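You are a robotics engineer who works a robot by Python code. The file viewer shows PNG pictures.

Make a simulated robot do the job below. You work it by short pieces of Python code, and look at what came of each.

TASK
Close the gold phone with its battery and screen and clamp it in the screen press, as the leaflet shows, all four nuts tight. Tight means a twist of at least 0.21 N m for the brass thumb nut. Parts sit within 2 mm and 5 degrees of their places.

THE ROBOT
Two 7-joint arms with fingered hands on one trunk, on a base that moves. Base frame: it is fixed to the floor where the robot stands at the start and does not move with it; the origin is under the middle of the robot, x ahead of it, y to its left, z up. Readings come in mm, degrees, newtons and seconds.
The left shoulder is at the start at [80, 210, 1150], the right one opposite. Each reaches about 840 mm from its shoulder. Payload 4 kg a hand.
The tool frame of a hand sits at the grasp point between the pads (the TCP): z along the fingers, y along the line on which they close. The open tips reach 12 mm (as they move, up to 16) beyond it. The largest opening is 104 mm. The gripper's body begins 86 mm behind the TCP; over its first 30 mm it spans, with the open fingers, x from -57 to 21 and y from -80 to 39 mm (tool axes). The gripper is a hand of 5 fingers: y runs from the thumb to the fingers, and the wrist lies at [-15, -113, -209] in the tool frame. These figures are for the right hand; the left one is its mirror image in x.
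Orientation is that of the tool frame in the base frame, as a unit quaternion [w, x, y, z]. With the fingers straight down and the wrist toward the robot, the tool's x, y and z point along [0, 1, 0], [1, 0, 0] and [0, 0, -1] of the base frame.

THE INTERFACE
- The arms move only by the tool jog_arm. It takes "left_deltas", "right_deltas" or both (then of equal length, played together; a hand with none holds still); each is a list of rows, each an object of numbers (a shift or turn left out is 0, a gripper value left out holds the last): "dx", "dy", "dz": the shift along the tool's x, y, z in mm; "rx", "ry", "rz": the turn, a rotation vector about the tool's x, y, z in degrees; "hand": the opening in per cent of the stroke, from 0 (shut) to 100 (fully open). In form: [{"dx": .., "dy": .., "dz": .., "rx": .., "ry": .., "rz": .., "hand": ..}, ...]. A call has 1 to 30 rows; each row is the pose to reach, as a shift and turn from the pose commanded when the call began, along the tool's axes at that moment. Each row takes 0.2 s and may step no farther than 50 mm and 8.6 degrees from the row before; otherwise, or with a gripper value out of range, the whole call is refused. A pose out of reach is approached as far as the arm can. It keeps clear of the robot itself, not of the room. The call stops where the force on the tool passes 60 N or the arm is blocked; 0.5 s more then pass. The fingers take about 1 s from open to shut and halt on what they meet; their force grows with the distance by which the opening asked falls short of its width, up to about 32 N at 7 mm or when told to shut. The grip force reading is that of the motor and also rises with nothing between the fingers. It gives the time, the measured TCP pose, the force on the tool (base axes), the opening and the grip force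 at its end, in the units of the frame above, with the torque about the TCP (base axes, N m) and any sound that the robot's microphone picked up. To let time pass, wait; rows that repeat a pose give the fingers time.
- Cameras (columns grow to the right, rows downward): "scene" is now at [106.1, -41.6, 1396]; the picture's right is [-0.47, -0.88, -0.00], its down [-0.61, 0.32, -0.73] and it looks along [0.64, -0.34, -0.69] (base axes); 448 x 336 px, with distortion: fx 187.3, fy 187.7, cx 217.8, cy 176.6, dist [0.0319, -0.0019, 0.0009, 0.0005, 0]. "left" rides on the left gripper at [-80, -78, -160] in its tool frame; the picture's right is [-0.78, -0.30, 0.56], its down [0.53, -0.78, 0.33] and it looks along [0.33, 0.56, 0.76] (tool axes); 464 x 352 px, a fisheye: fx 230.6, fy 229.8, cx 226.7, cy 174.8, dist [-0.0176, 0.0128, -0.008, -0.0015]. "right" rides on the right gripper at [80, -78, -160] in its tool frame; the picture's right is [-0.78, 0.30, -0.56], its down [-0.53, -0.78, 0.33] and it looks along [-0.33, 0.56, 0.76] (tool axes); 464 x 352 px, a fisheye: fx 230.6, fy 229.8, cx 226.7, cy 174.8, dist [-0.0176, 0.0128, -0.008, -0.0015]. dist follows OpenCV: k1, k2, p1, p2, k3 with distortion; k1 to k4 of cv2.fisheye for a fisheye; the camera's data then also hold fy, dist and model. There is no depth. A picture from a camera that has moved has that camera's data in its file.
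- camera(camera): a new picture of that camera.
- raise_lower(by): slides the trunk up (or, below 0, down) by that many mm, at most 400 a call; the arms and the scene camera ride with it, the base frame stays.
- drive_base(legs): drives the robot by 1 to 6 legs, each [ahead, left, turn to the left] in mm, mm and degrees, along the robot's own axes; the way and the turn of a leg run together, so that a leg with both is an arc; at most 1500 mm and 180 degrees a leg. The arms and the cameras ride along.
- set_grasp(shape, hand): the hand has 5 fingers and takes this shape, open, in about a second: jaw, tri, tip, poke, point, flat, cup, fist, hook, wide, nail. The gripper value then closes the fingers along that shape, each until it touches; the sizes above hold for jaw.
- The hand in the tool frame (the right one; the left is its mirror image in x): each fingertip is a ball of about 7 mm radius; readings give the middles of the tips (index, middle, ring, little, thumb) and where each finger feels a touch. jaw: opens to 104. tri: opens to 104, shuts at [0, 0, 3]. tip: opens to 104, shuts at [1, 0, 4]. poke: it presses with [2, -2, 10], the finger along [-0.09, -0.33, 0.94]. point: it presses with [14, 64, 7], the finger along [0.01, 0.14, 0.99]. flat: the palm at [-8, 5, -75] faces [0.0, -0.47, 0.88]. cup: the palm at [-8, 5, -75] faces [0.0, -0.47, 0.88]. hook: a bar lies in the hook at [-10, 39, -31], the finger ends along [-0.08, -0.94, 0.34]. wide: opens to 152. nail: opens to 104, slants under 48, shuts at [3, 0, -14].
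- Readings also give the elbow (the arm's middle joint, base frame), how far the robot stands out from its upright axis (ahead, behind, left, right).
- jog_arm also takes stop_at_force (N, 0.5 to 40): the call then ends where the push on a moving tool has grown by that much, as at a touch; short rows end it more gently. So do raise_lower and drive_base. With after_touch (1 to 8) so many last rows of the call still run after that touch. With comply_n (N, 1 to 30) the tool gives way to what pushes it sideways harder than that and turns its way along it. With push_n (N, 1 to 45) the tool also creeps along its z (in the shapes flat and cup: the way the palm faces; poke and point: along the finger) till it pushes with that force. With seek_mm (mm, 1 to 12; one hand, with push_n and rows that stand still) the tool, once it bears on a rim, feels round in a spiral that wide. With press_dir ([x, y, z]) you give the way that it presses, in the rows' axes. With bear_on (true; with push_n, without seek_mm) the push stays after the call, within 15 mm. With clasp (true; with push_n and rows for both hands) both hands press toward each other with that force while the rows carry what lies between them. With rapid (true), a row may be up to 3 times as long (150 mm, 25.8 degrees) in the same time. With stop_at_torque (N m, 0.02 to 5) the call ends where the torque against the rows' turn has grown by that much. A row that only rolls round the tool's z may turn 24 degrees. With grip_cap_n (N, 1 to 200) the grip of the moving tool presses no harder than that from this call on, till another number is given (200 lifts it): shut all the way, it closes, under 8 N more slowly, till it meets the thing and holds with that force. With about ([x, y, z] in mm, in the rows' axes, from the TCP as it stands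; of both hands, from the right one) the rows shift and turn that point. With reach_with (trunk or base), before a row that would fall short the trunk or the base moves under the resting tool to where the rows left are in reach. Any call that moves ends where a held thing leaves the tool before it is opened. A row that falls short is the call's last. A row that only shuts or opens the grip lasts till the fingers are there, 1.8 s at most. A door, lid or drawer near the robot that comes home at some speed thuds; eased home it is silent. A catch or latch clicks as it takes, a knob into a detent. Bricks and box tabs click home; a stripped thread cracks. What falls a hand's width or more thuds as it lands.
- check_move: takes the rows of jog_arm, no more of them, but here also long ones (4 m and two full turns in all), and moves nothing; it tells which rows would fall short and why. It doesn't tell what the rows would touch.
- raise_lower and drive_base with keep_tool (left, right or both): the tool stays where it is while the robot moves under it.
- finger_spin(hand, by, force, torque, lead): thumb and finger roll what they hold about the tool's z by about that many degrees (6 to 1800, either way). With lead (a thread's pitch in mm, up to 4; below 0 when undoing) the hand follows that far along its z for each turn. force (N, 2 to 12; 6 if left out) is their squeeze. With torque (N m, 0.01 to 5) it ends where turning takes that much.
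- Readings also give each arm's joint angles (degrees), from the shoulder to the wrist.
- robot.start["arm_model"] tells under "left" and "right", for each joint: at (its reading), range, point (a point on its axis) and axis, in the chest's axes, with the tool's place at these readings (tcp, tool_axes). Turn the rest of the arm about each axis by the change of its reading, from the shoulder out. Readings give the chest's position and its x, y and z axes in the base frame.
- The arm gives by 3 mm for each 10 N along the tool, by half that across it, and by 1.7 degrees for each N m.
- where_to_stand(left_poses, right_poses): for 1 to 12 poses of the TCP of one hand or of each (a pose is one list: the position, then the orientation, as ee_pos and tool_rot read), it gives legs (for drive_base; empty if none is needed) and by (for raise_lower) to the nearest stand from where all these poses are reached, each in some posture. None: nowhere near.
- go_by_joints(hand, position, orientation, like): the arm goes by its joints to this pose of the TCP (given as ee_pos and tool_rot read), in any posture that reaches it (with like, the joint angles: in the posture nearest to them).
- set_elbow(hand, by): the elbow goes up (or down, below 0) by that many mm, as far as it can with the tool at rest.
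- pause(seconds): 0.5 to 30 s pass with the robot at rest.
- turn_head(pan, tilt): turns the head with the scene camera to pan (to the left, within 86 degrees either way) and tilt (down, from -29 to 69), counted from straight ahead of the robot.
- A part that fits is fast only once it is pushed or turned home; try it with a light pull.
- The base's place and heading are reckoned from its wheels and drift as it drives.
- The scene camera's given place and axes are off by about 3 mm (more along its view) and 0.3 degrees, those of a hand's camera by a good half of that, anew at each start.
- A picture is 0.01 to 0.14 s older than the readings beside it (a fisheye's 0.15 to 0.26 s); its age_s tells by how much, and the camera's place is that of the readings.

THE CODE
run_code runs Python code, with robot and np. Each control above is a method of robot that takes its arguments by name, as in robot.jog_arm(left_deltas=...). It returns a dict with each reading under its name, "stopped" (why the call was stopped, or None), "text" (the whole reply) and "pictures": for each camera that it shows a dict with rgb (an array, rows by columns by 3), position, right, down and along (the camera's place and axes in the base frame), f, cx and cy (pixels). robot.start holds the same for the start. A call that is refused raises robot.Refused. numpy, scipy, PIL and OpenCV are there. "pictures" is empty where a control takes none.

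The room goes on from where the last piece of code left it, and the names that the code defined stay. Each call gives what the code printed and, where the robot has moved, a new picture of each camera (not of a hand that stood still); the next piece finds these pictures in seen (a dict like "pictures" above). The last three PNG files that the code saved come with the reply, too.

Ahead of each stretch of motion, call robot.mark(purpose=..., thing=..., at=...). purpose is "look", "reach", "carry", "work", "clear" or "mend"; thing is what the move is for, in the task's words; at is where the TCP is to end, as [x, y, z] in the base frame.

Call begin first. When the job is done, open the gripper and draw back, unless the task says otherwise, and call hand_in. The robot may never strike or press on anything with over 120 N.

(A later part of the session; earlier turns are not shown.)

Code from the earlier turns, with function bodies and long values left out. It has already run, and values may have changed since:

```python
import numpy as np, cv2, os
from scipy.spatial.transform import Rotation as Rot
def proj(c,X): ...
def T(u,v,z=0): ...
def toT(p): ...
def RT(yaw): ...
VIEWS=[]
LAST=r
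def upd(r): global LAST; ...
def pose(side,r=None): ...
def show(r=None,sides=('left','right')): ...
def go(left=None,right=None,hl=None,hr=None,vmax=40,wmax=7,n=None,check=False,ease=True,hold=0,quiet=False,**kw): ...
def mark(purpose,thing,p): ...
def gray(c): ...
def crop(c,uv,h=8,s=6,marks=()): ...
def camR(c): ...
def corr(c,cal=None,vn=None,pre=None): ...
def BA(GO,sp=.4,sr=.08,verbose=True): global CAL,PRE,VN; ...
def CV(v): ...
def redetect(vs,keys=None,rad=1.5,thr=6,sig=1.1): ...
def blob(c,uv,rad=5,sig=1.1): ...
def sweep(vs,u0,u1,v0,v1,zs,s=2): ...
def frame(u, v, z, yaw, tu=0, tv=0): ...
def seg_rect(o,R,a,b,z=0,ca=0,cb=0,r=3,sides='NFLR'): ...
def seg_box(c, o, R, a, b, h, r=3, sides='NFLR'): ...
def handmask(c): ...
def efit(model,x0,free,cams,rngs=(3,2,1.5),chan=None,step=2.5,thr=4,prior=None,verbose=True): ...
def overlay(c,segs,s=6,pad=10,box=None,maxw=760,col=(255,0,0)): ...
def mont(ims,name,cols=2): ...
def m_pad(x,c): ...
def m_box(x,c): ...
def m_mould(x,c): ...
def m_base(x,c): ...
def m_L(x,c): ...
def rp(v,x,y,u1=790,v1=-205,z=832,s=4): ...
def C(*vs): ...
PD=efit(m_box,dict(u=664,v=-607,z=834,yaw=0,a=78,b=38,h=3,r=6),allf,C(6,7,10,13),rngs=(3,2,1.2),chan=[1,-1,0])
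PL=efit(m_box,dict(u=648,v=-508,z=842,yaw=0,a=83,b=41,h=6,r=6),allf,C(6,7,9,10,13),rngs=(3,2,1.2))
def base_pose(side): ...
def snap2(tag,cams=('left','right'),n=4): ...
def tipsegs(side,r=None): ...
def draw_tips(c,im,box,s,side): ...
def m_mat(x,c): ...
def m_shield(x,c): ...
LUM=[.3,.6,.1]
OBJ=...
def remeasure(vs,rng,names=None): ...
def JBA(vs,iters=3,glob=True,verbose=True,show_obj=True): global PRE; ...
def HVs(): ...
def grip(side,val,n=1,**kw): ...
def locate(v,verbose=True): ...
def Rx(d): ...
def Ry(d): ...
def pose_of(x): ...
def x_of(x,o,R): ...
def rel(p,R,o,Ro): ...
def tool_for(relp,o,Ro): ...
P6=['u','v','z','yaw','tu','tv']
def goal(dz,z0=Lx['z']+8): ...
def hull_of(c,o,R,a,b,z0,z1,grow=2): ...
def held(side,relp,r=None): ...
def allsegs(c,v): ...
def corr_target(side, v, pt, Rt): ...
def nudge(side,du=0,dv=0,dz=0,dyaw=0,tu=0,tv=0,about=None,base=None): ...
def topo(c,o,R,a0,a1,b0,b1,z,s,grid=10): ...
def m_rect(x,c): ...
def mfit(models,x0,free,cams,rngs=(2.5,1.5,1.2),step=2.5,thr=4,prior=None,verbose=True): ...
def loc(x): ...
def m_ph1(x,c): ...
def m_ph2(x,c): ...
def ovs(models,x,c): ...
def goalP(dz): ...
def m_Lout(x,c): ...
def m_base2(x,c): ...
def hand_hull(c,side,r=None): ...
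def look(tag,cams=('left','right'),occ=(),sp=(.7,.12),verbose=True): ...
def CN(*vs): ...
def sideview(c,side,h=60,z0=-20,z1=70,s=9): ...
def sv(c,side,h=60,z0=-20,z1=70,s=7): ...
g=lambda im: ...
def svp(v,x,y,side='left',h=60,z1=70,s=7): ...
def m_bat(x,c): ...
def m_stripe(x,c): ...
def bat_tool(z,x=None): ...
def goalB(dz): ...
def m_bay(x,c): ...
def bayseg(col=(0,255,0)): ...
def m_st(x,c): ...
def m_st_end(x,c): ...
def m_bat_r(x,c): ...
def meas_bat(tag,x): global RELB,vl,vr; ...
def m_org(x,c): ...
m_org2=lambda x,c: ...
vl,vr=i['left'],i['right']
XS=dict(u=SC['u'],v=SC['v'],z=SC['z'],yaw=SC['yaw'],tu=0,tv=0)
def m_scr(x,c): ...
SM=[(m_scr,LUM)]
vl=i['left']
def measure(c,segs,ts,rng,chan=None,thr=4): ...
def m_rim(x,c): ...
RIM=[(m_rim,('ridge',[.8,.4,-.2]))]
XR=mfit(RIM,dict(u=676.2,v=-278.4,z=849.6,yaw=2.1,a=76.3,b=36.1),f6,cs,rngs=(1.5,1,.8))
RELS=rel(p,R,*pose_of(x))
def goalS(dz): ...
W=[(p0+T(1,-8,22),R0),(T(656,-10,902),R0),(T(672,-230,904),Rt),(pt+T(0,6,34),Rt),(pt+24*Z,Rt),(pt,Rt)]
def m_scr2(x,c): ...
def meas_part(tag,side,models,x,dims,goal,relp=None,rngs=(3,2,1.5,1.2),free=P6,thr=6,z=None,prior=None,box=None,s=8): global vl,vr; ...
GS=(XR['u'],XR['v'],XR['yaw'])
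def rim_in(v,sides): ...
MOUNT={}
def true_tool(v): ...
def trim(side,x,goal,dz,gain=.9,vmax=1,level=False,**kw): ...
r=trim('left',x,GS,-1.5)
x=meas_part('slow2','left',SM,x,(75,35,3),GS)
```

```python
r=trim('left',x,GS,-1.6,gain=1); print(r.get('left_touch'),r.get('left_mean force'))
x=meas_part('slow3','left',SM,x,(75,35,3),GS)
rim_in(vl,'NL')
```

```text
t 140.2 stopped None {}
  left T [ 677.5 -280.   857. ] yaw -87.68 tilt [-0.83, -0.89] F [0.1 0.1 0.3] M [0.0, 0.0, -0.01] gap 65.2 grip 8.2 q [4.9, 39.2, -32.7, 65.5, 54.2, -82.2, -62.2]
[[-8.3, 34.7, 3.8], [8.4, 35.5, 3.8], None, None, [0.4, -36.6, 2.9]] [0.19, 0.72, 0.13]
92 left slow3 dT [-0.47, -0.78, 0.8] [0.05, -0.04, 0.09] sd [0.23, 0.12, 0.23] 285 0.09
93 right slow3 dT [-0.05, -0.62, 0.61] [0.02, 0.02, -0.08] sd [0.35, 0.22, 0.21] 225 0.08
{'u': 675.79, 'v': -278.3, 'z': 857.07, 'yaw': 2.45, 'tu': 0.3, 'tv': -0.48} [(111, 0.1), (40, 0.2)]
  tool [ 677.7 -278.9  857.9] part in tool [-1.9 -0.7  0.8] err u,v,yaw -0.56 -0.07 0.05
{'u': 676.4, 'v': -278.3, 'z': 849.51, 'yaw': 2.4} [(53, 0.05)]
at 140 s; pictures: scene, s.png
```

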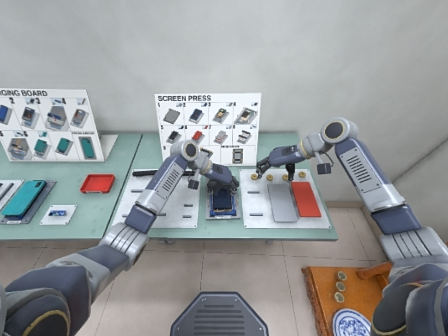

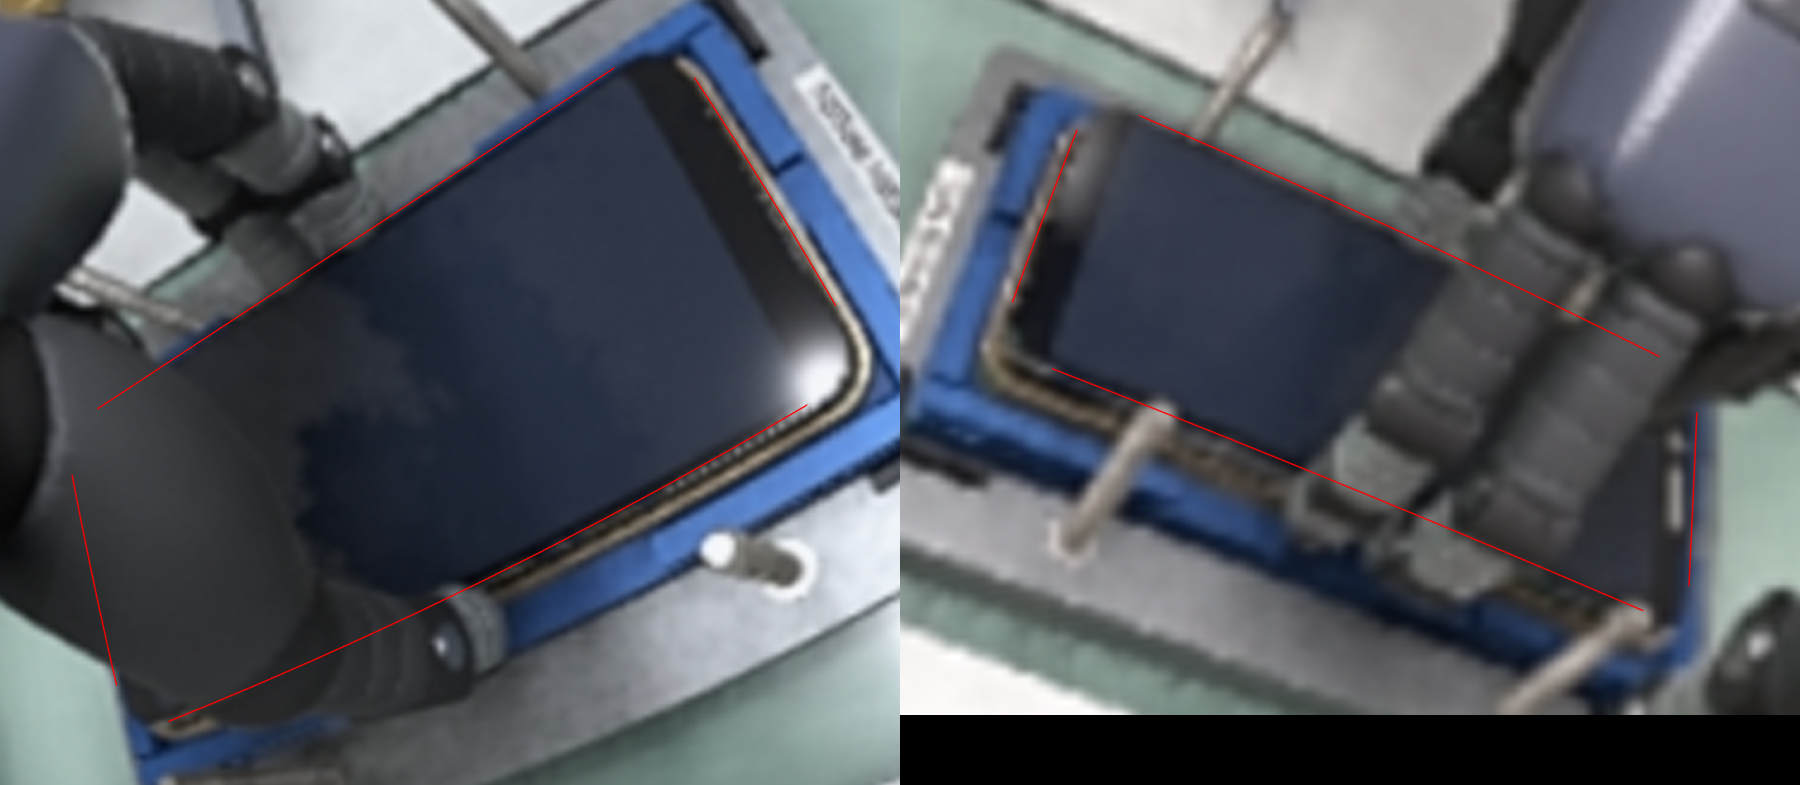

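```python
def m_chin(x,c):
    o,R=pose_of(x); P=lambda a,b:o+R@np.array([a,b,0]); return [(P(-x.get('ch',67),-29),P(-x.get('ch',67),5))]
def m_scrLR(x,c):
    o,R=pose_of(x); return seg_rect(o,R,75.05,35.0,r=11,sides='LR' if c['cam']=='left' else 'L')
chs=[]
for v,z in ((83,835.9),(84,835.9),(85,848.85)):
    y=mfit(SM,dict(XS,z=z,v=61.5 if v<85 else 62.8,u=651 if v<85 else 650.4),['u','v','yaw'],CN(v),verbose=False)
    y=mfit([(m_chin,[-1,0,1])],dict(y,ch=67),['ch'],CN(v),step=1.5,thr=1.5); chs.append(y['ch'])
CH=float(np.mean(chs)); print(chs)
SM2=[(m_scrLR,LUM),(lambda x,c:m_chin(dict(x,ch=CH),c),[-1,0,1])]
y=mfit(SM2,x,['u','v','yaw'],CN(vl),step=1.5,thr=1.5)
y=mfit(SM2,x,['u','v','yaw'],CN(vr),step=1.5,thr=1.5)
# far edge, right camera
f=lambda x,c:seg_rect(*pose_of(x),75.05,35.0,r=11,sides='F')
y=mfit([(f,None)],x,['u'],[dict(CV(vr),extra=[])],step=1.5)
c85=CV(85); x85=mfit(SM,dict(XS,z=848.85,v=62.8,u=650.4),P6,CN(85),verbose=False)
rc=rel(c85['position'],camR(c85),*pose_of(x85)); c=CV(vl); print(x_of(x,c['position']+camR(c)@rc[0],camR(c)@rc[1]))
```

```text
{'u': 651.06, 'v': 61.25, 'z': 835.9, 'yaw': -0.01, 'tu': 0.0, 'tv': 0.0, 'ch': 65.9} [(18, 0.19)]
{'u': 650.95, 'v': 60.96, 'z': 835.9, 'yaw': 0.34, 'tu': 0.0, 'tv': 0.0, 'ch': 66.06} [(18, 0.35)]
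{'u': 650.41, 'v': 62.81, 'z': 848.85, 'yaw': -0.47, 'tu': 0.0, 'tv': 0.0, 'ch': 66.1} [(21, 0.21)]
[65.90264885995565, 66.05848474068073, 66.10021218919547]
{'u': 676.76, 'v': -278.31, 'z': 857.07, 'yaw': 2.35, 'tu': 0.3, 'tv': -0.48} [(113, 0.11), (24, 0.17)]
{'u': 676.66, 'v': -278.82, 'z': 857.07, 'yaw': 1.5, 'tu': 0.3, 'tv': -0.48} [(20, 0.13), (11, 0.14)]
{'u': 676.25, 'v': -278.3, 'z': 857.07, 'yaw': 2.45, 'tu': 0.3, 'tv': -0.48} [(9, 0.13)]
{'u': np.float64(676.9298889443252), 'v': np.float64(-278.37674945876137), 'z': np.float64(856.3793397781329), 'yaw': np.float64(1.8785056757057534), 'tu': np.float64(-0.053060313956376524), 'tv': np.float64(0.574491345084407)}
at 140 s; pictures: none, as the robot has not moved
```

```python
import inspect
print(x, XR)
show()
```

```text
{'u': 675.7906219101965, 'v': -278.30144677107126, 'z': 857.0702872237473, 'yaw': 2.4516712407544294, 'tu': 0.3023321220242717, 'tv': -0.4790898499564919} {'u': 676.3504902023581, 'v': -278.2317606126888, 'z': 849.5137853201442, 'yaw': 2.3988864151210807, 'a': 76.51828882394129, 'b': 36.54249772466011}
t 140.2 stopped None {}
  left T [ 677.5 -280.   857. ] yaw -87.68 tilt [-0.83, -0.89] F [0.1 0.1 0.3] M [0.0, 0.0, -0.01] gap 65.2 grip 8.2 q [4.9, 39.2, -32.7, 65.5, 54.2, -82.2, -62.2]
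  right T [ 683.3 -463.1  946. ] yaw 75.88 tilt [0.12, 0.11] F [ 0.1 -0.5  0.1] M [-0.01, -0.02, 0.03] gap 88.2 grip 0.1 q [49.3, 55.0, -62.8, 80.3, 80.5, -85.3, -56.3]
at 140 s; pictures: none, as the robot has not moved
```

```python
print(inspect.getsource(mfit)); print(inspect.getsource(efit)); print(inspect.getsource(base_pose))
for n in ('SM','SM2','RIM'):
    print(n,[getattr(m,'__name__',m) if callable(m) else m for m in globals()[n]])
print(GS,XS)
r=robot.camera(camera='left'); r2=robot.camera(camera='right')
from PIL import Image
Image.fromarray(r['pictures']['left']['rgb']).resize((1392,1056),Image.LANCZOS).save('a.png')
Image.fromarray(r2['pictures']['right']['rgb']).resize((1392,1056),Image.LANCZOS).save('b.png')
```

```text
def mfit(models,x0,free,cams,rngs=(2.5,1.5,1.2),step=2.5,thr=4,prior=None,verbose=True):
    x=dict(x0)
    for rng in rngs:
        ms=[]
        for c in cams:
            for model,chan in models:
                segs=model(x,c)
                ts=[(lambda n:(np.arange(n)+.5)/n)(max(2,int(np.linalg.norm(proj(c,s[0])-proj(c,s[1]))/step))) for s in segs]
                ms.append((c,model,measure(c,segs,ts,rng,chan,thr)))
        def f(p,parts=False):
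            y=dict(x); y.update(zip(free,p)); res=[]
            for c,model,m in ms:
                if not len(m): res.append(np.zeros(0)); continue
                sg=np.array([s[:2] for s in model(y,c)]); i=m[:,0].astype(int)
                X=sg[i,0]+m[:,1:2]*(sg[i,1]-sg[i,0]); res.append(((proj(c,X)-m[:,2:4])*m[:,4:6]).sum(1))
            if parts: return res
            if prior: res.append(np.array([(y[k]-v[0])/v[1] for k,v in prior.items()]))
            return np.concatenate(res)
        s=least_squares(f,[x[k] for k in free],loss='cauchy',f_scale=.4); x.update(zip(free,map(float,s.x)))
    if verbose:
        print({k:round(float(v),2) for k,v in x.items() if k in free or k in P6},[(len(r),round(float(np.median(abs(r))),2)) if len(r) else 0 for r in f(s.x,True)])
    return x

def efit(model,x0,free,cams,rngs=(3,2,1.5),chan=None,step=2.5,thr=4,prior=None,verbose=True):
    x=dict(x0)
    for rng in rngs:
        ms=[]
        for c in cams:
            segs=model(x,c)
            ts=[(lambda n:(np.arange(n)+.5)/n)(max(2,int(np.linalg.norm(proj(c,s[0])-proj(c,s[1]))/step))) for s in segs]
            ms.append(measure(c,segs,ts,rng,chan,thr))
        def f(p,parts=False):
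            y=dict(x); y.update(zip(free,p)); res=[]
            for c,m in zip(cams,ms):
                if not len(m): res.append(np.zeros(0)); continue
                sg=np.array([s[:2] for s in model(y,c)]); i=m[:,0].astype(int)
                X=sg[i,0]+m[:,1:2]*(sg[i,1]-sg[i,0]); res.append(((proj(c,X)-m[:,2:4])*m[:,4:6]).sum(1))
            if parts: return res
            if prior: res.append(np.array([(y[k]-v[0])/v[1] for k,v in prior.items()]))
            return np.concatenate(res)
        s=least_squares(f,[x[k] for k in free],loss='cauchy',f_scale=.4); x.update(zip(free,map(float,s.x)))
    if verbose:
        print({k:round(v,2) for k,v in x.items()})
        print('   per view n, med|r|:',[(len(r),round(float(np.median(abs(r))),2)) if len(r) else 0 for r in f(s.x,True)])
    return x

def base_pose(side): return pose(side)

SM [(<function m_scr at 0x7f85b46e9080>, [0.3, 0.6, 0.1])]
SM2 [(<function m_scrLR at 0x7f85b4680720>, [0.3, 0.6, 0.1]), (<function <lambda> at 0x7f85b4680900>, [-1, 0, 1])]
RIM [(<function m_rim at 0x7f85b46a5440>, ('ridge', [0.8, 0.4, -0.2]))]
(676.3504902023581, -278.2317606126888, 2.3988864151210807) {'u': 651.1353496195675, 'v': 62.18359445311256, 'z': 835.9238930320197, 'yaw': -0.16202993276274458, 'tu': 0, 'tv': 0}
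at 140 s; pictures: a.png, b.png
```

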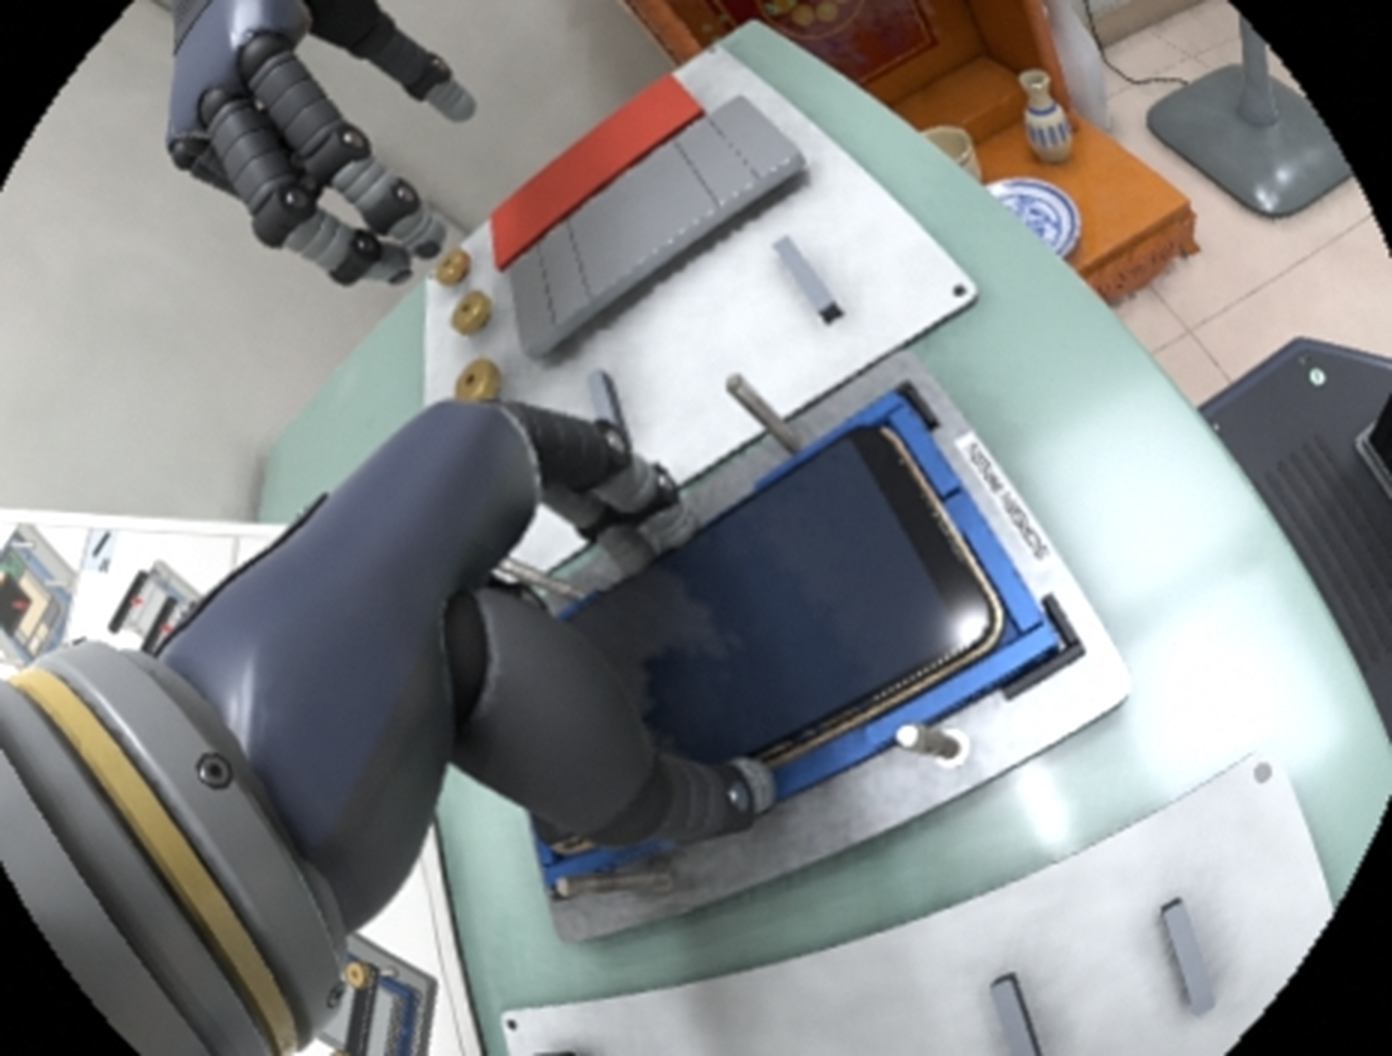

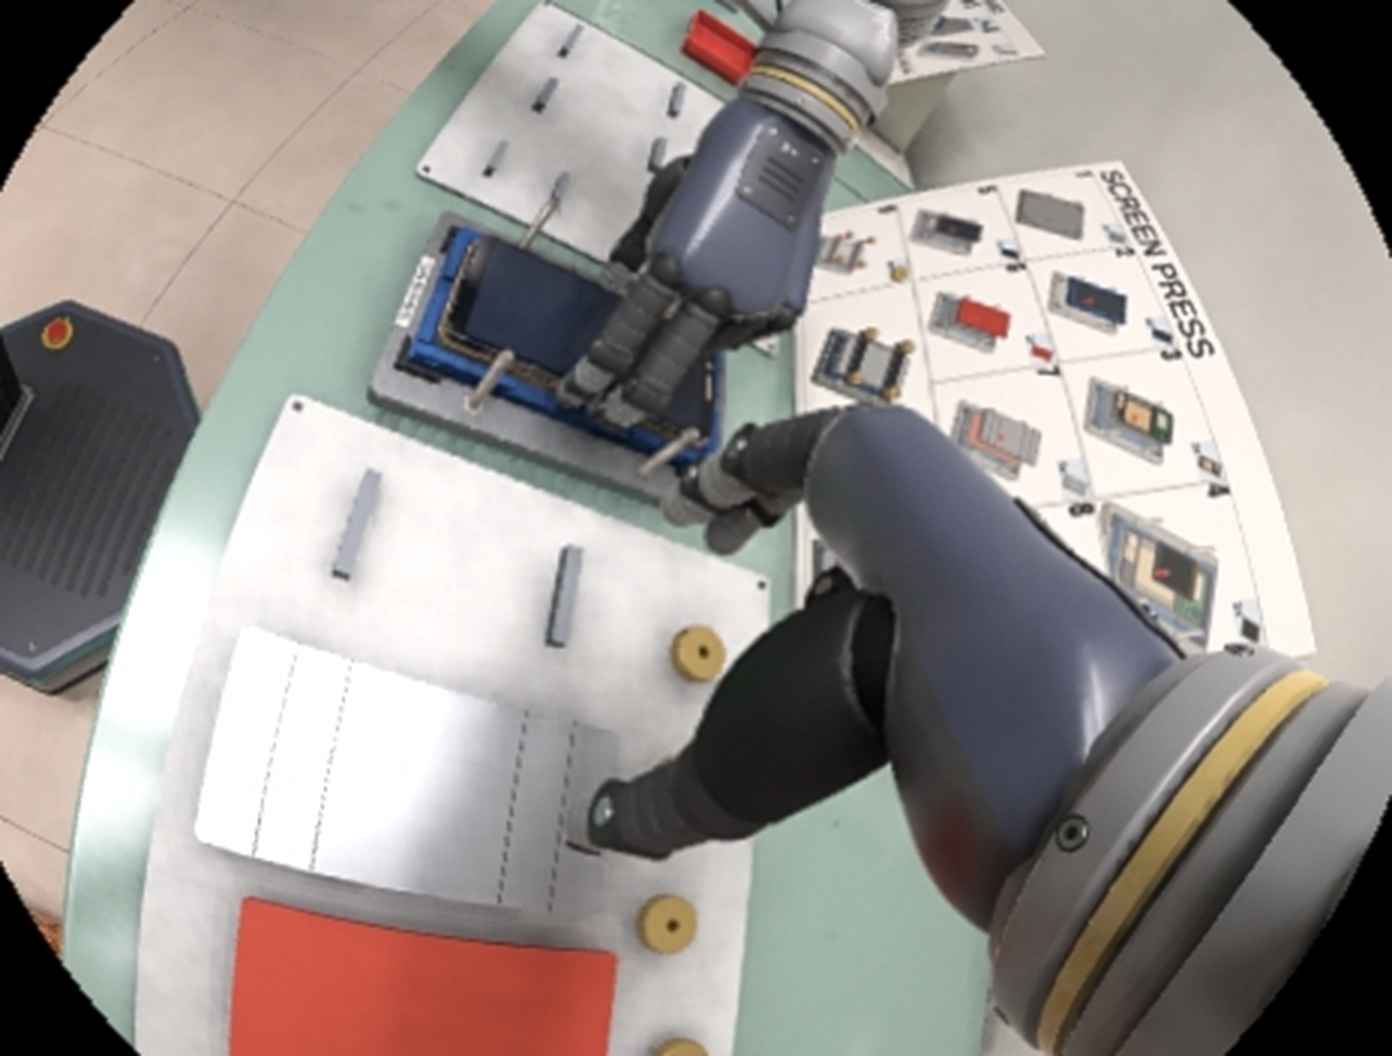

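```python
i=look('scr_last',occ=[(*pose_of(x),75,35,-2.7,0),(*goalP(0),76,36,-8,0)]); vl,vr=i['left'],i['right']
x2=mfit(SM2,x,P6,CN(vl,vr),rngs=(2,1.5,1.2),step=2,thr=6)
x3=mfit(SM,x,P6,CN(vl,vr),rngs=(2,1.5,1.2),step=2,thr=6)
xr=mfit(RIM,XR,['u','v','yaw'],CN(vl,vr),rngs=(1.5,1.2),step=2,thr=4)
mont([overlay(CV(v),ovs(SM2,x2,CV(v)),8,pad=14,maxw=1000) for v in (vl,vr)],'s.png')
```

```text
94 left scr_last dT [-0.43, -0.79, 0.88] [0.05, -0.04, 0.09] sd [0.22, 0.12, 0.21] 289 0.09
95 right scr_last dT [-0.03, -0.61, 0.64] [0.02, 0.03, -0.08] sd [0.35, 0.22, 0.21] 227 0.08
{'u': 676.8, 'v': -278.55, 'z': 856.67, 'yaw': 1.97, 'tu': 0.17, 'tv': 0.27} [(80, 0.08), (8, 0.16), (15, 0.16), (1, 0.13)]
{'u': 675.8, 'v': -278.29, 'z': 857.12, 'yaw': 2.48, 'tu': 0.26, 'tv': -0.48} [(113, 0.1), (39, 0.22)]
{'u': 676.41, 'v': -278.35, 'z': 849.51, 'yaw': 2.38} [(73, 0.06), (27, 0.09)]
at 140 s; pictures: s.png
```

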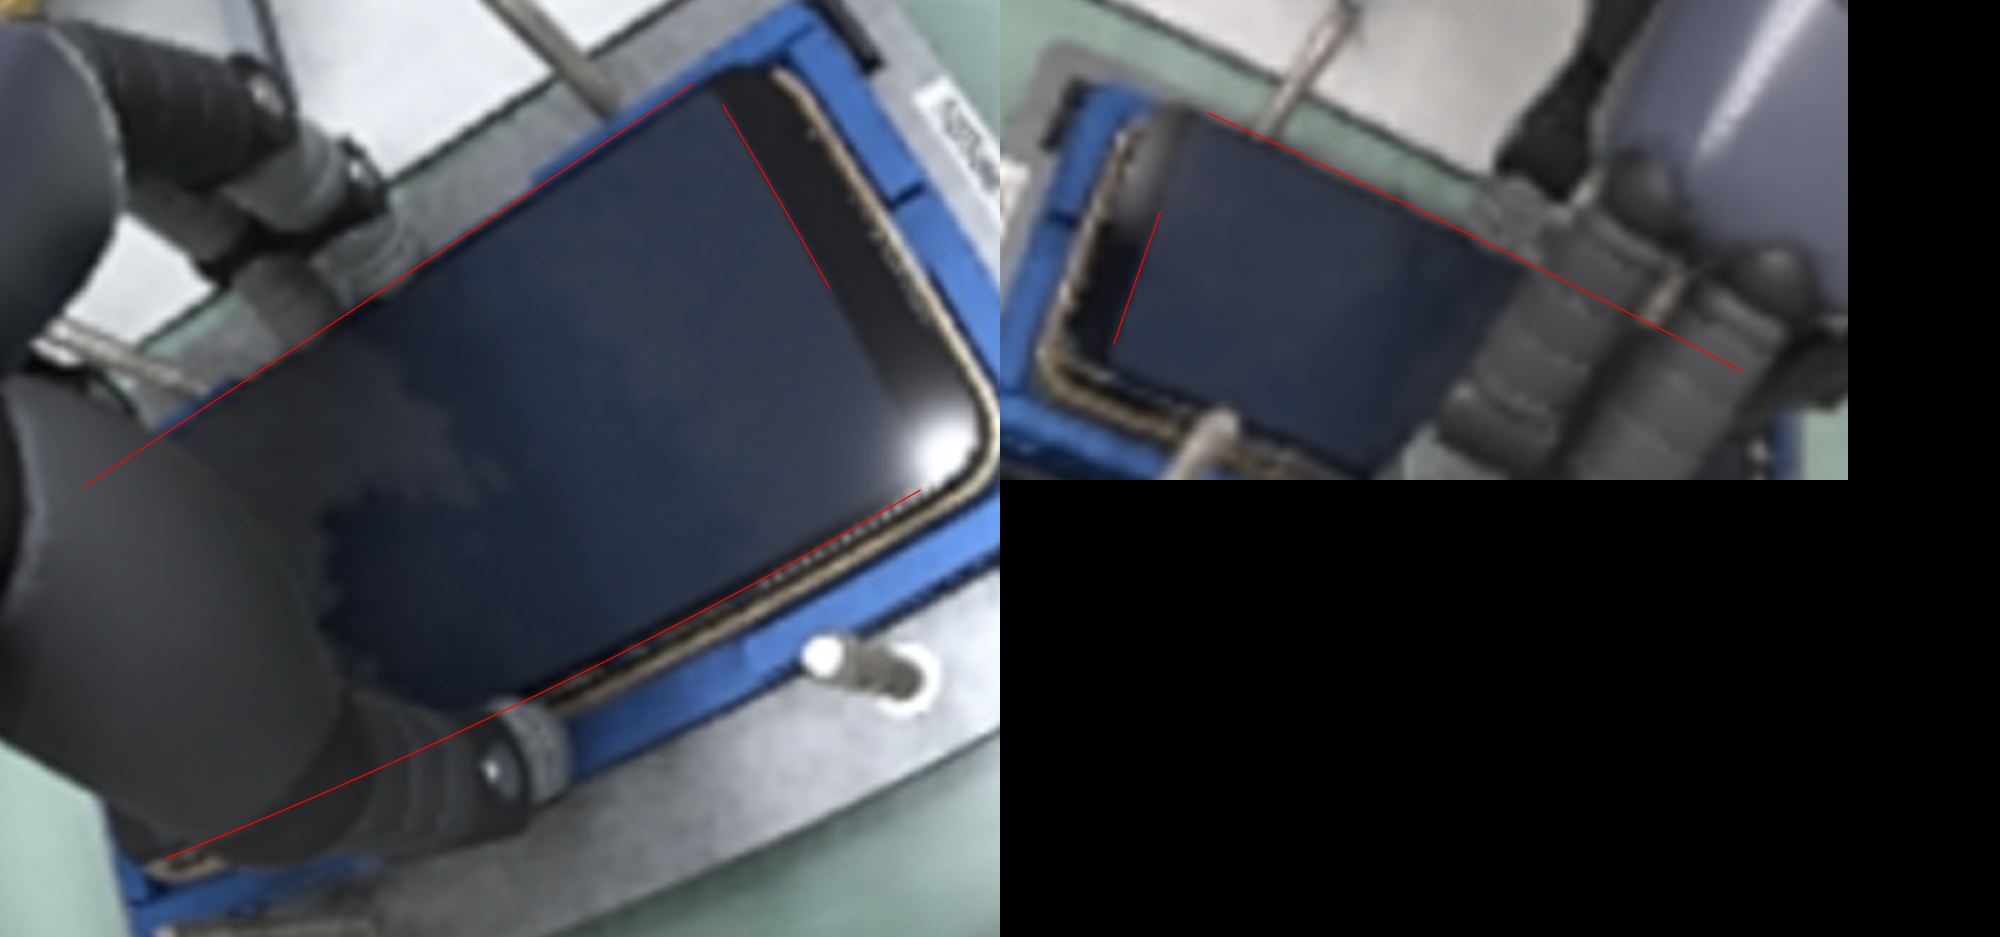

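```python
p,R=pose('left')
mark('carry','screen',p)
r=upd(robot.jog_arm(left_deltas=[{'hand':66},{'hand':69},{'hand':72},{'hand':72}])); show(r,('left',))
i=look('scr_rel',occ=[(*goalP(0),76,36,-8,4)]); vl,vr=i['left'],i['right']
xs=dict(x); xs.update(z=851,u=676.4,v=-278.3,yaw=2.4,tu=0,tv=0)
x3=mfit(SM,xs,P6,CN(vl,vr),rngs=(3,2,1.5,1.2),step=2,thr=6)
mont([overlay(CV(v),ovs(SM,x3,CV(v)),8,pad=14,maxw=1000) for v in (vl,vr)],'s.png')
```

```text
t 141.7 stopped None {}
  left T [ 677.5 -280.   857. ] yaw -87.68 tilt [-0.83, -0.89] F [-0.  -0.4 -0.8] M [0.02, -0.03, -0.01] gap 74.2 grip 0.1 q [4.9, 39.2, -32.6, 65.5, 54.2, -82.2, -62.2]
96 left scr_rel dT [-0.51, -0.68, 0.74] [0.03, -0.05, 0.08] sd [0.23, 0.12, 0.22] 287 0.1
97 right scr_rel dT [-0.02, -0.71, 0.58] [0.02, 0.03, -0.07] sd [0.35, 0.22, 0.21] 228 0.08
{'u': 675.89, 'v': -277.9, 'z': 850.55, 'yaw': 2.26, 'tu': -1.05, 'tv': -0.2} [(110, 0.09), (35, 0.44)]
at 142 s; pictures: scene, left, s.png
```

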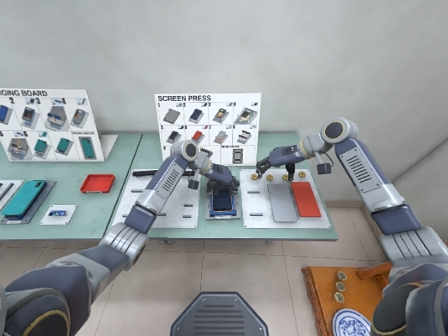

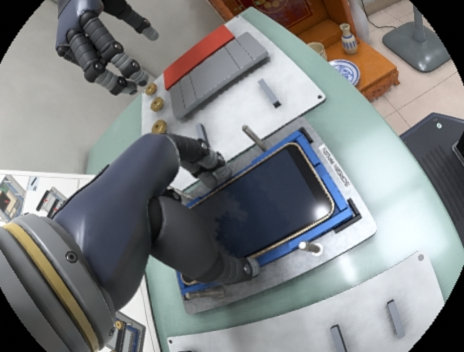

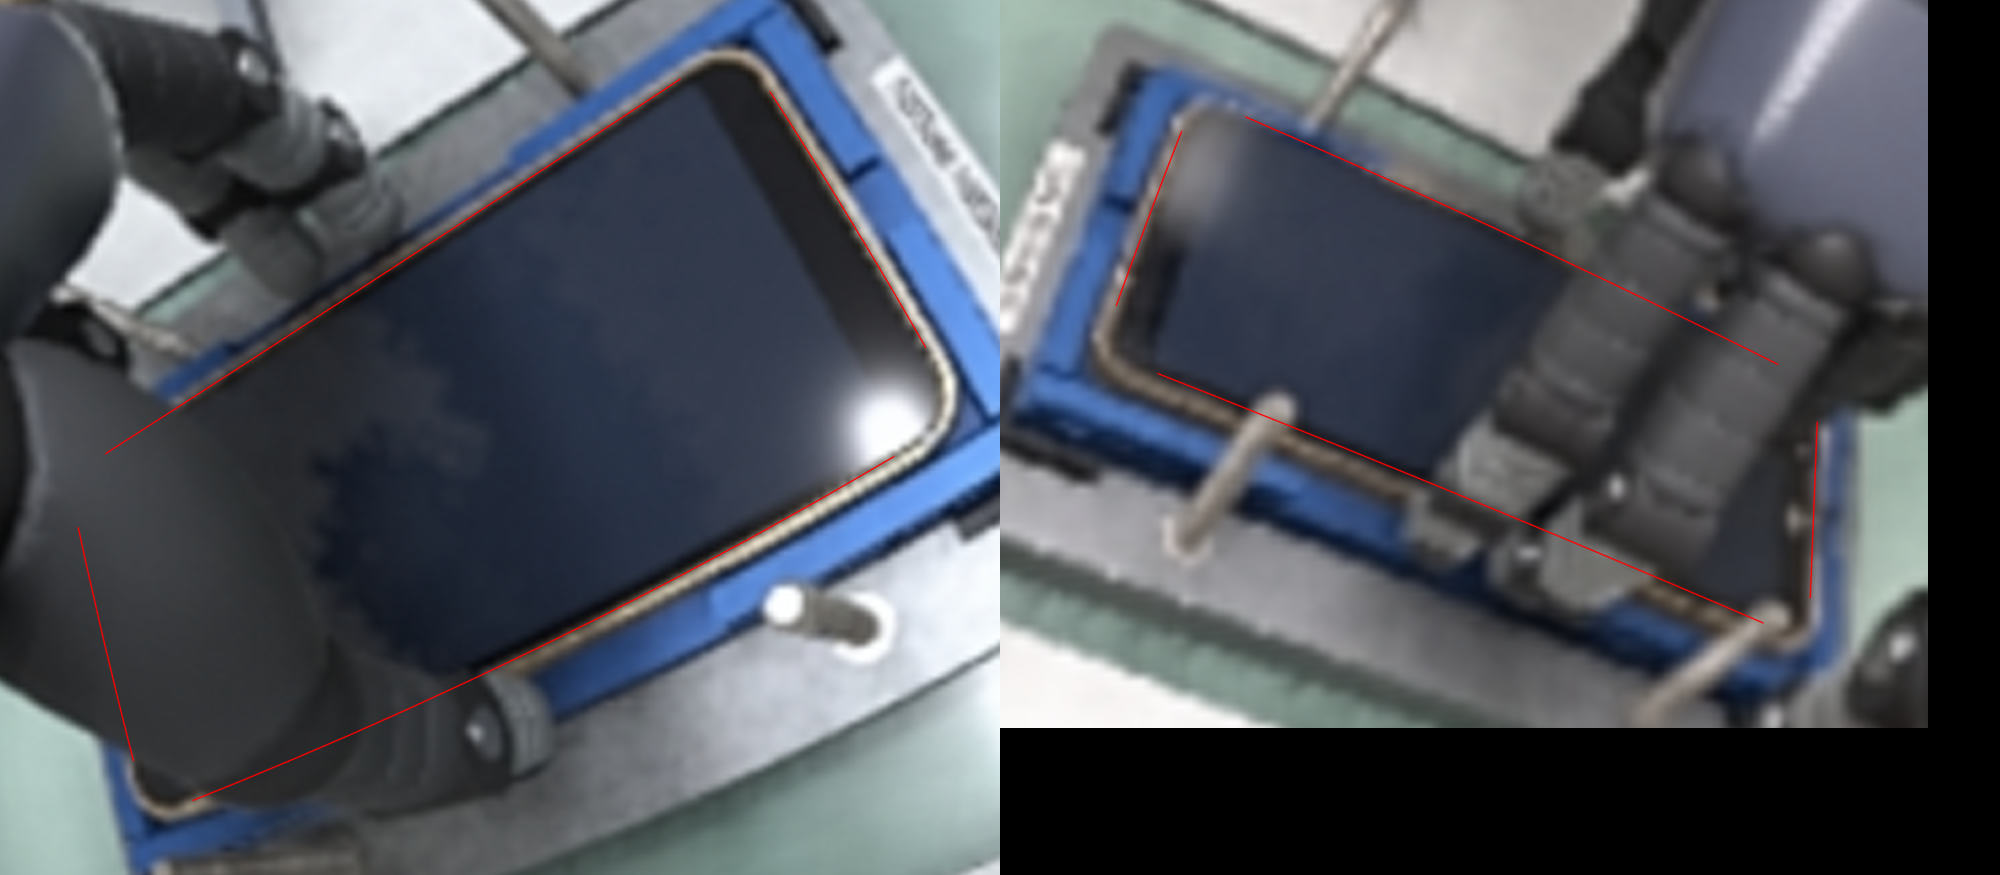

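```python
p,R=pose('left')
w=[(p+T(0,0,22),R),(p+T(2,15,62),R),(T(682,-100,945),RT(-76))]
mark('clear','screen',w[-1][0])
print(go(left=w,check=True))
r=go(left=w,vmax=30,hold=2)
i=look('scr_done',occ=[(*goalP(0),76,36,-8,1)]); vl,vr=i['left'],i['right']
xs=dict(x); xs.update(z=850,u=676.4,v=-278.3,yaw=2.4,tu=0,tv=0)
x3=mfit(SM,xs,P6,CN(vl,vr),rngs=(2,1.5,1.2),step=2,thr=6)
x2=mfit(SM2,xs,P6,CN(vl,vr),rngs=(2,1.5,1.2),step=2,thr=6)
xr=mfit(RIM,XR,['u','v','z','yaw'],CN(vl,vr),rngs=(1.5,1.2),step=2,thr=4)
o,R=pose_of(xr)
from PIL import Image
def crop(v,pts,s=8,pad=14):
    c=CV(v); q=proj(c,np.array(pts)); a=np.maximum(q.min(0)-pad,0).astype(int); b=(q.max(0)+pad).astype(int)
    im=Image.fromarray(c['rgb'][a[1]:b[1],a[0]:b[0]]); return im.resize((im.width*s,im.height*s),Image.BICUBIC)
P=[o+R@np.array([a,b,0]) for a in(-80,80) for b in (-40,40)]
mont([crop(v,P,6) for v in (vl,vr)],'s.png')
```

```text
every row is in reach
left fingertips at the last pose, as now bent (base frame): [[652.0, -257.0, 940.0], [669.0, -256.0, 940.0], [682.0, -204.0, 1000.0], [694.0, -202.0, 1009.0], [655.0, -167.0, 941.0]]
t 144.3 stopped None {}
  left T [684.3 -97.9 944.2] yaw -76.34 tilt [-0.04, -0.36] F [-0.5  0.1 -0.3] M [-0.02, 0.01, 0.01] gap 74.2 grip 0.0 q [27.0, 40.9, -26.4, 80.1, 55.6, -102.0, -61.5]
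98 left scr_done dT [0.54, -0.32, -0.1] [0.04, 0.0, -0.06] sd [0.36, 0.19, 0.28] 244 0.12
99 right scr_done dT [1.03, -0.64, -1.56] [0.09, -0.05, -0.01] sd [0.31, 0.2, 0.2] 293 0.09
{'u': 676.35, 'v': -278.27, 'z': 850.39, 'yaw': 2.28, 'tu': 0.27, 'tv': 0.05} [(95, 0.12), (90, 0.18)]
{'u': 676.12, 'v': -278.13, 'z': 850.6, 'yaw': 2.24, 'tu': 0.06, 'tv': 0.02} [(76, 0.1), (6, 0.12), (36, 0.18), 0]
{'u': 676.45, 'v': -278.4, 'z': 850.25, 'yaw': 2.37} [(95, 0.13), (95, 0.22)]
Traceback (most recent call last):
  File "code94", line 17, in <module>
    mont([crop(v,P,6) for v in (vl,vr)],'s.png')
    ~~~~^^^^^^^^^^^^^^^^^^^^^^^^^^^^^^^^^^^^^^^^
  File "code16", line 82, in mont
    H=max(i.shape[0] for i in ims);W=max(i.shape[1] for i in ims)
  File "code16", line 82, in <genexpr>
    H=max(i.shape[0] for i in ims);W=max(i.shape[1] for i in ims)
          ^^^^^^^
AttributeError: 'Image' object has no attribute 'shape'. Did you mean: 'save'?
at 144 s; pictures: scene, left
```

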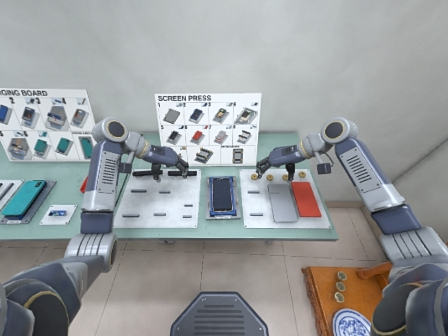

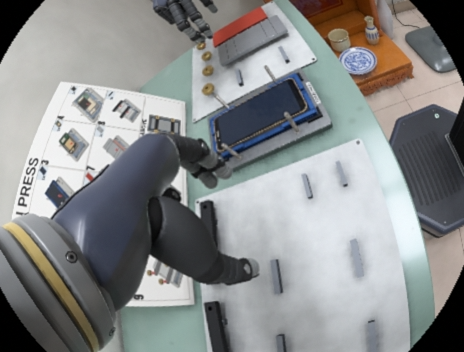

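```python
def crop(v,pts,s=8,pad=14):
    c=CV(v); q=proj(c,np.array(pts)); a=np.maximum(q.min(0)-pad,0).astype(int); b=(q.max(0)+pad).astype(int)
    im=Image.fromarray(np.asarray(c['rgb'])[a[1]:b[1],a[0]:b[0]].astype(np.uint8)); return np.array(im.resize((im.width*s,im.height*s),Image.BICUBIC))
def boxpts(o,R,a,b,z0=0,z1=0): return [o+R@np.array([i*a,j*b,z]) for i in(-1,1) for j in (-1,1) for z in (z0,z1)]
mont([crop(v,P,6) for v in (vl,vr)],'s.png')
print(PD,PL,{k:(OBJ[k]['x'],OBJ[k].get('v1')) for k in OBJ})
o,R=pose_of(OBJ['pad']['x'])
cands=[v for v in range(len(VIEWS)) if VIEWS[v]['cam']=='right'] if 'cam' in VIEWS[0] else None
print(VIEWS[0].keys(),cands)
```

```text
{'u': 663.9215924207061, 'v': -604.6745540005812, 'z': 838.1766670111546, 'yaw': -0.31443742369178423, 'a': 78.12754175443871, 'b': 37.996322304417475, 'h': 1.5806589482217472, 'r': 6} {'u': 646.8163470110577, 'v': -509.168273151205, 'z': 841.5306378325962, 'yaw': -0.10465635863311128, 'a': 82.22145272003849, 'b': 41.15967898994078, 'h': 1.0484352458864956, 'r': 6} {'matA': ({'u': 685.162038239899, 'v': -33.25818097438448, 'z': 825.2330433432808, 'yaw': -0.04005005307222192, 'a': 137.62019900013865, 'b': 154.82147752907147}, 1000000), 'matB': ({'u': 684.6579631155143, 'v': -514.1357566250564, 'z': 825.0299318531136, 'yaw': -0.04979443051880668, 'a': 137.69868648268488, 'b': 155.53613468319313}, 1000000), 'L': ({'u': 676.5677143906339, 'v': -279.35476363152463, 'z': 834.2146858674996, 'yaw': 2.4024124266225795, 'a': 87.05979485205101, 'b': 45.949198407607064, 't': 3.561706102621522, 'h': 4.578658107425449}, 33), 'mpad': ({'u': 608.985797439289, 'v': -78.26321580334861, 'z': 841.9148322228805, 'yaw': 94.20579212964485, 'a': 73.64372845401275, 'b': 33.75811749910759}, 18), 'bat': ({'u': 731.8742471560122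, 'v': -55.38540873076163, 'z': 828.5280652962673, 'yaw': 90.05081417303697, 'a': 34.210623969807514, 'b': 25.015011096698426, 'h': 3.3836237648622807}, 57), 'pad': ({'u': 663.9215924207061, 'v': -604.6745540005812, 'z': 838.1766670111546, 'yaw': -0.31443742369178423, 'a': 78.12754175443871, 'b': 37.996322304417475, 'h': 1.5806589482217472, 'r': 6}, 1000000), 'bar1': ({'u': 787.8894101105686, 'v': -108.09806399904635, 'z': 843.4015854837904, 'yaw': 89.88122588911901, 'a': 62.55936182738656, 'b': 9.577587552079523, 'h': 10.013154338935223}, 1000000), 'bar2': ({'u': 787.550996083729, 'v': 41.79486833342795, 'z': 843.7686551661774, 'yaw': 89.84841036141214, 'a': 62.31585912721103, 'b': 9.596073726815964, 'h': 9.902701663076954}, 1000000), 'shield': ({'u': 696.8343596886765, 'v': -396.8972426246064, 'z': 838.5759389488784, 'yaw': -0.31130941939893325, 'a': 13.231473156153921, 'b': 16.23891839568415}, 37), 'mpad2': ({'u': 676.6921229628296, 'v': -279.1138809132716, 'z': 842.4007312369519, 'yaw': 2.4363758636377293, 'a': 73.69535192110183, 'b': 33.79772247655658, 'tu': 0, 'tv': 0}, 40), 'Lout': ({'u': 676.4792474269965, 'v': -279.38924131024464, 'z': 835.0448805248386, 'yaw': 2.3792166284824927, 'a': 86.91338083317027, 'b': 46.07319081271811, 't': 3.617490909611225, 'h': 4.605829525631651}, 1000000), 'label': ({'u': 582.2136184704251, 'v': -283.2646344754277, 'z': 834.7191233915995, 'yaw': 2.4988940386793135, 'a': 3.5351998584920876, 'b': 24.340431140383743}, 1000000), 'base': ({'u': 676.485375554594, 'v': -279.41350299954615, 'z': 834.3482438594968, 'yaw': 2.4178088226216987, 'a': 97.95753400788867, 'b': 65.22432672711017}, 1000000), 'ph2': ({'u': 676.4101514448483, 'v': -279.92536673504895, 'z': 850.1235676558637, 'yaw': 2.282563719784803, 'tu': 0, 'tv': 0}, 76)}
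dict_keys(['position', 'right', 'down', 'along', 'f', 'cx', 'cy', 'fy', 'dist', 'model', 'age_s', 'rgb', 'cam', 'tag', 'read', 'sp']) [1, 4, 7, 10, 13, 18, 21, 25, 27, 29, 31, 33, 35, 37, 38, 40, 42, 44, 46, 48, 50, 52, 55, 57, 59, 61, 70, 72, 74, 76, 78, 80, 82, 87, 89, 91, 93, 95, 97, 99]
at 144 s; pictures: s.png
```

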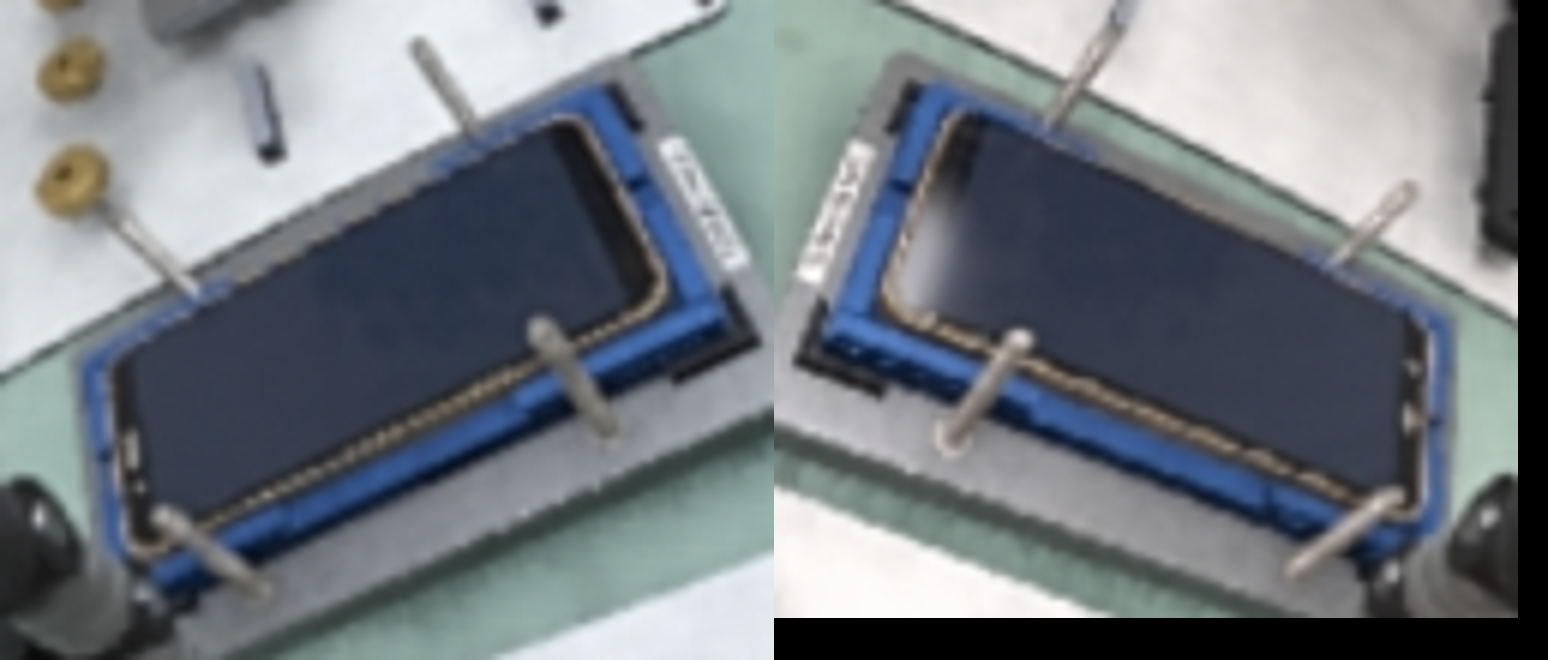

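```python
import cv2
print(LAST['right_fingertips'], LAST['left_fingertips'])
def plane_view(v,o,ex,ey,xr,yr,s=8,grid=10):
    c=CV(v); xs=np.arange(xr[0],xr[1],1/s); ys=np.arange(yr[0],yr[1],1/s)
    X,Y=np.meshgrid(xs,ys); Pw=o+X[...,None]*ex+Y[...,None]*ey
    q=proj(c,Pw.reshape(-1,3)).reshape(*X.shape,2).astype(np.float32)
    im=cv2.remap(np.asarray(c['rgb']).astype(np.uint8),q[...,0],q[...,1],cv2.INTER_CUBIC)
    im=np.clip(255*(im/255.)**.6,0,255).astype(np.uint8).copy()
    if grid:
      for gx in np.arange(np.ceil(xr[0]/grid)*grid,xr[1],grid):
        k=int((gx-xr[0])*s); im[::4,k]=(255,0,0); cv2.putText(im,'%d'%gx,(k+2,12),0,.4,(255,0,0),1)
      for gy in np.arange(np.ceil(yr[0]/grid)*grid,yr[1],grid):
        k=int((gy-yr[0])*s); im[k,::4]=(255,0,0); cv2.putText(im,'%d'%gy,(2,k+12),0,.4,(255,0,0),1)
    return im
p,R=true_tool(99)
a=plane_view(99,p+R[:,0]*9,R[:,1],R[:,2],(20,100),(-70,25))
b=plane_view(99,p,R[:,1],R[:,2],(-90,-10),(-70,25))
mont([b,a],'s.png')
```

```text
[[9.3, 50.1, 3.3], [-9.2, 50.3, 4.2], [-24.9, -7.5, -55.6], [-35.6, -8.0, -62.2], [-0.1, -51.6, 3.5]] [[-9.2, 44.0, 4.0], [8.0, 44.2, 4.2], [25.0, -6.2, -54.3], [36.0, -8.0, -62.6], [-0.4, -46.3, 2.8]]
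at 144 s; pictures: s.png
```

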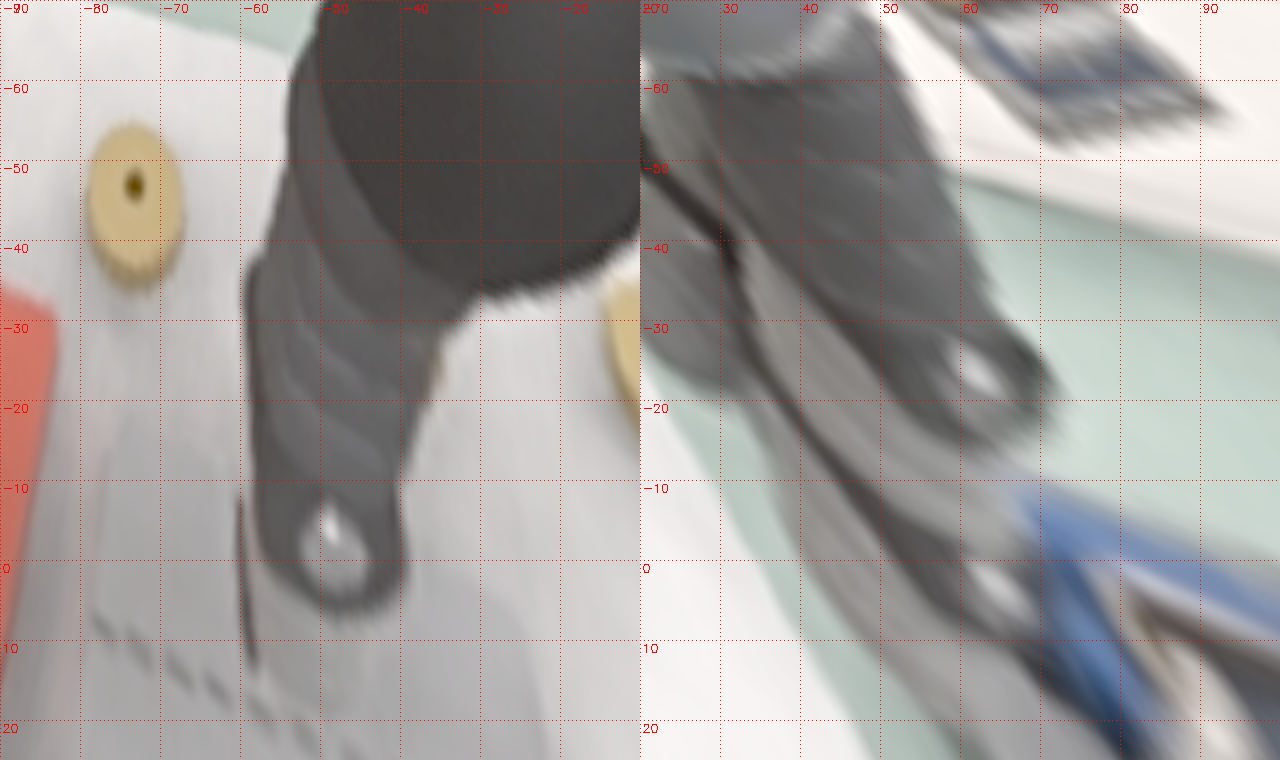

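```python
w=[(T(668,-585,905),RT(88)@Rx(-.9)),(T(663.9,-604.7,872),RT(89.7)@Rx(-.9))]
print(go(right=w,check=True))
ST0={'NL':(625.4,-228.6),'FL':(722.6,-225),'NR':(630.5,-334.5),'FR':(726.5,-330.8)}
ims=[]
for v in (98,99,96):
    ims.append(np.concatenate([cv2.resize(crop(v,[T(*ST0[k],834),T(*ST0[k],882)],8,pad=8),(400,400)) for k in ST0],1))
Image.fromarray(np.concatenate(ims,0)).save('s.png')
```

```text
every row is in reach
right fingertips at the last pose, as now bent (base frame): [[552.0, -656.0, 868.0], [569.0, -659.0, 868.0], [575.0, -719.0, 926.0], [586.0, -722.0, 933.0], [543.0, -757.0, 867.0]]
at 144 s; pictures: scene, s.png
```

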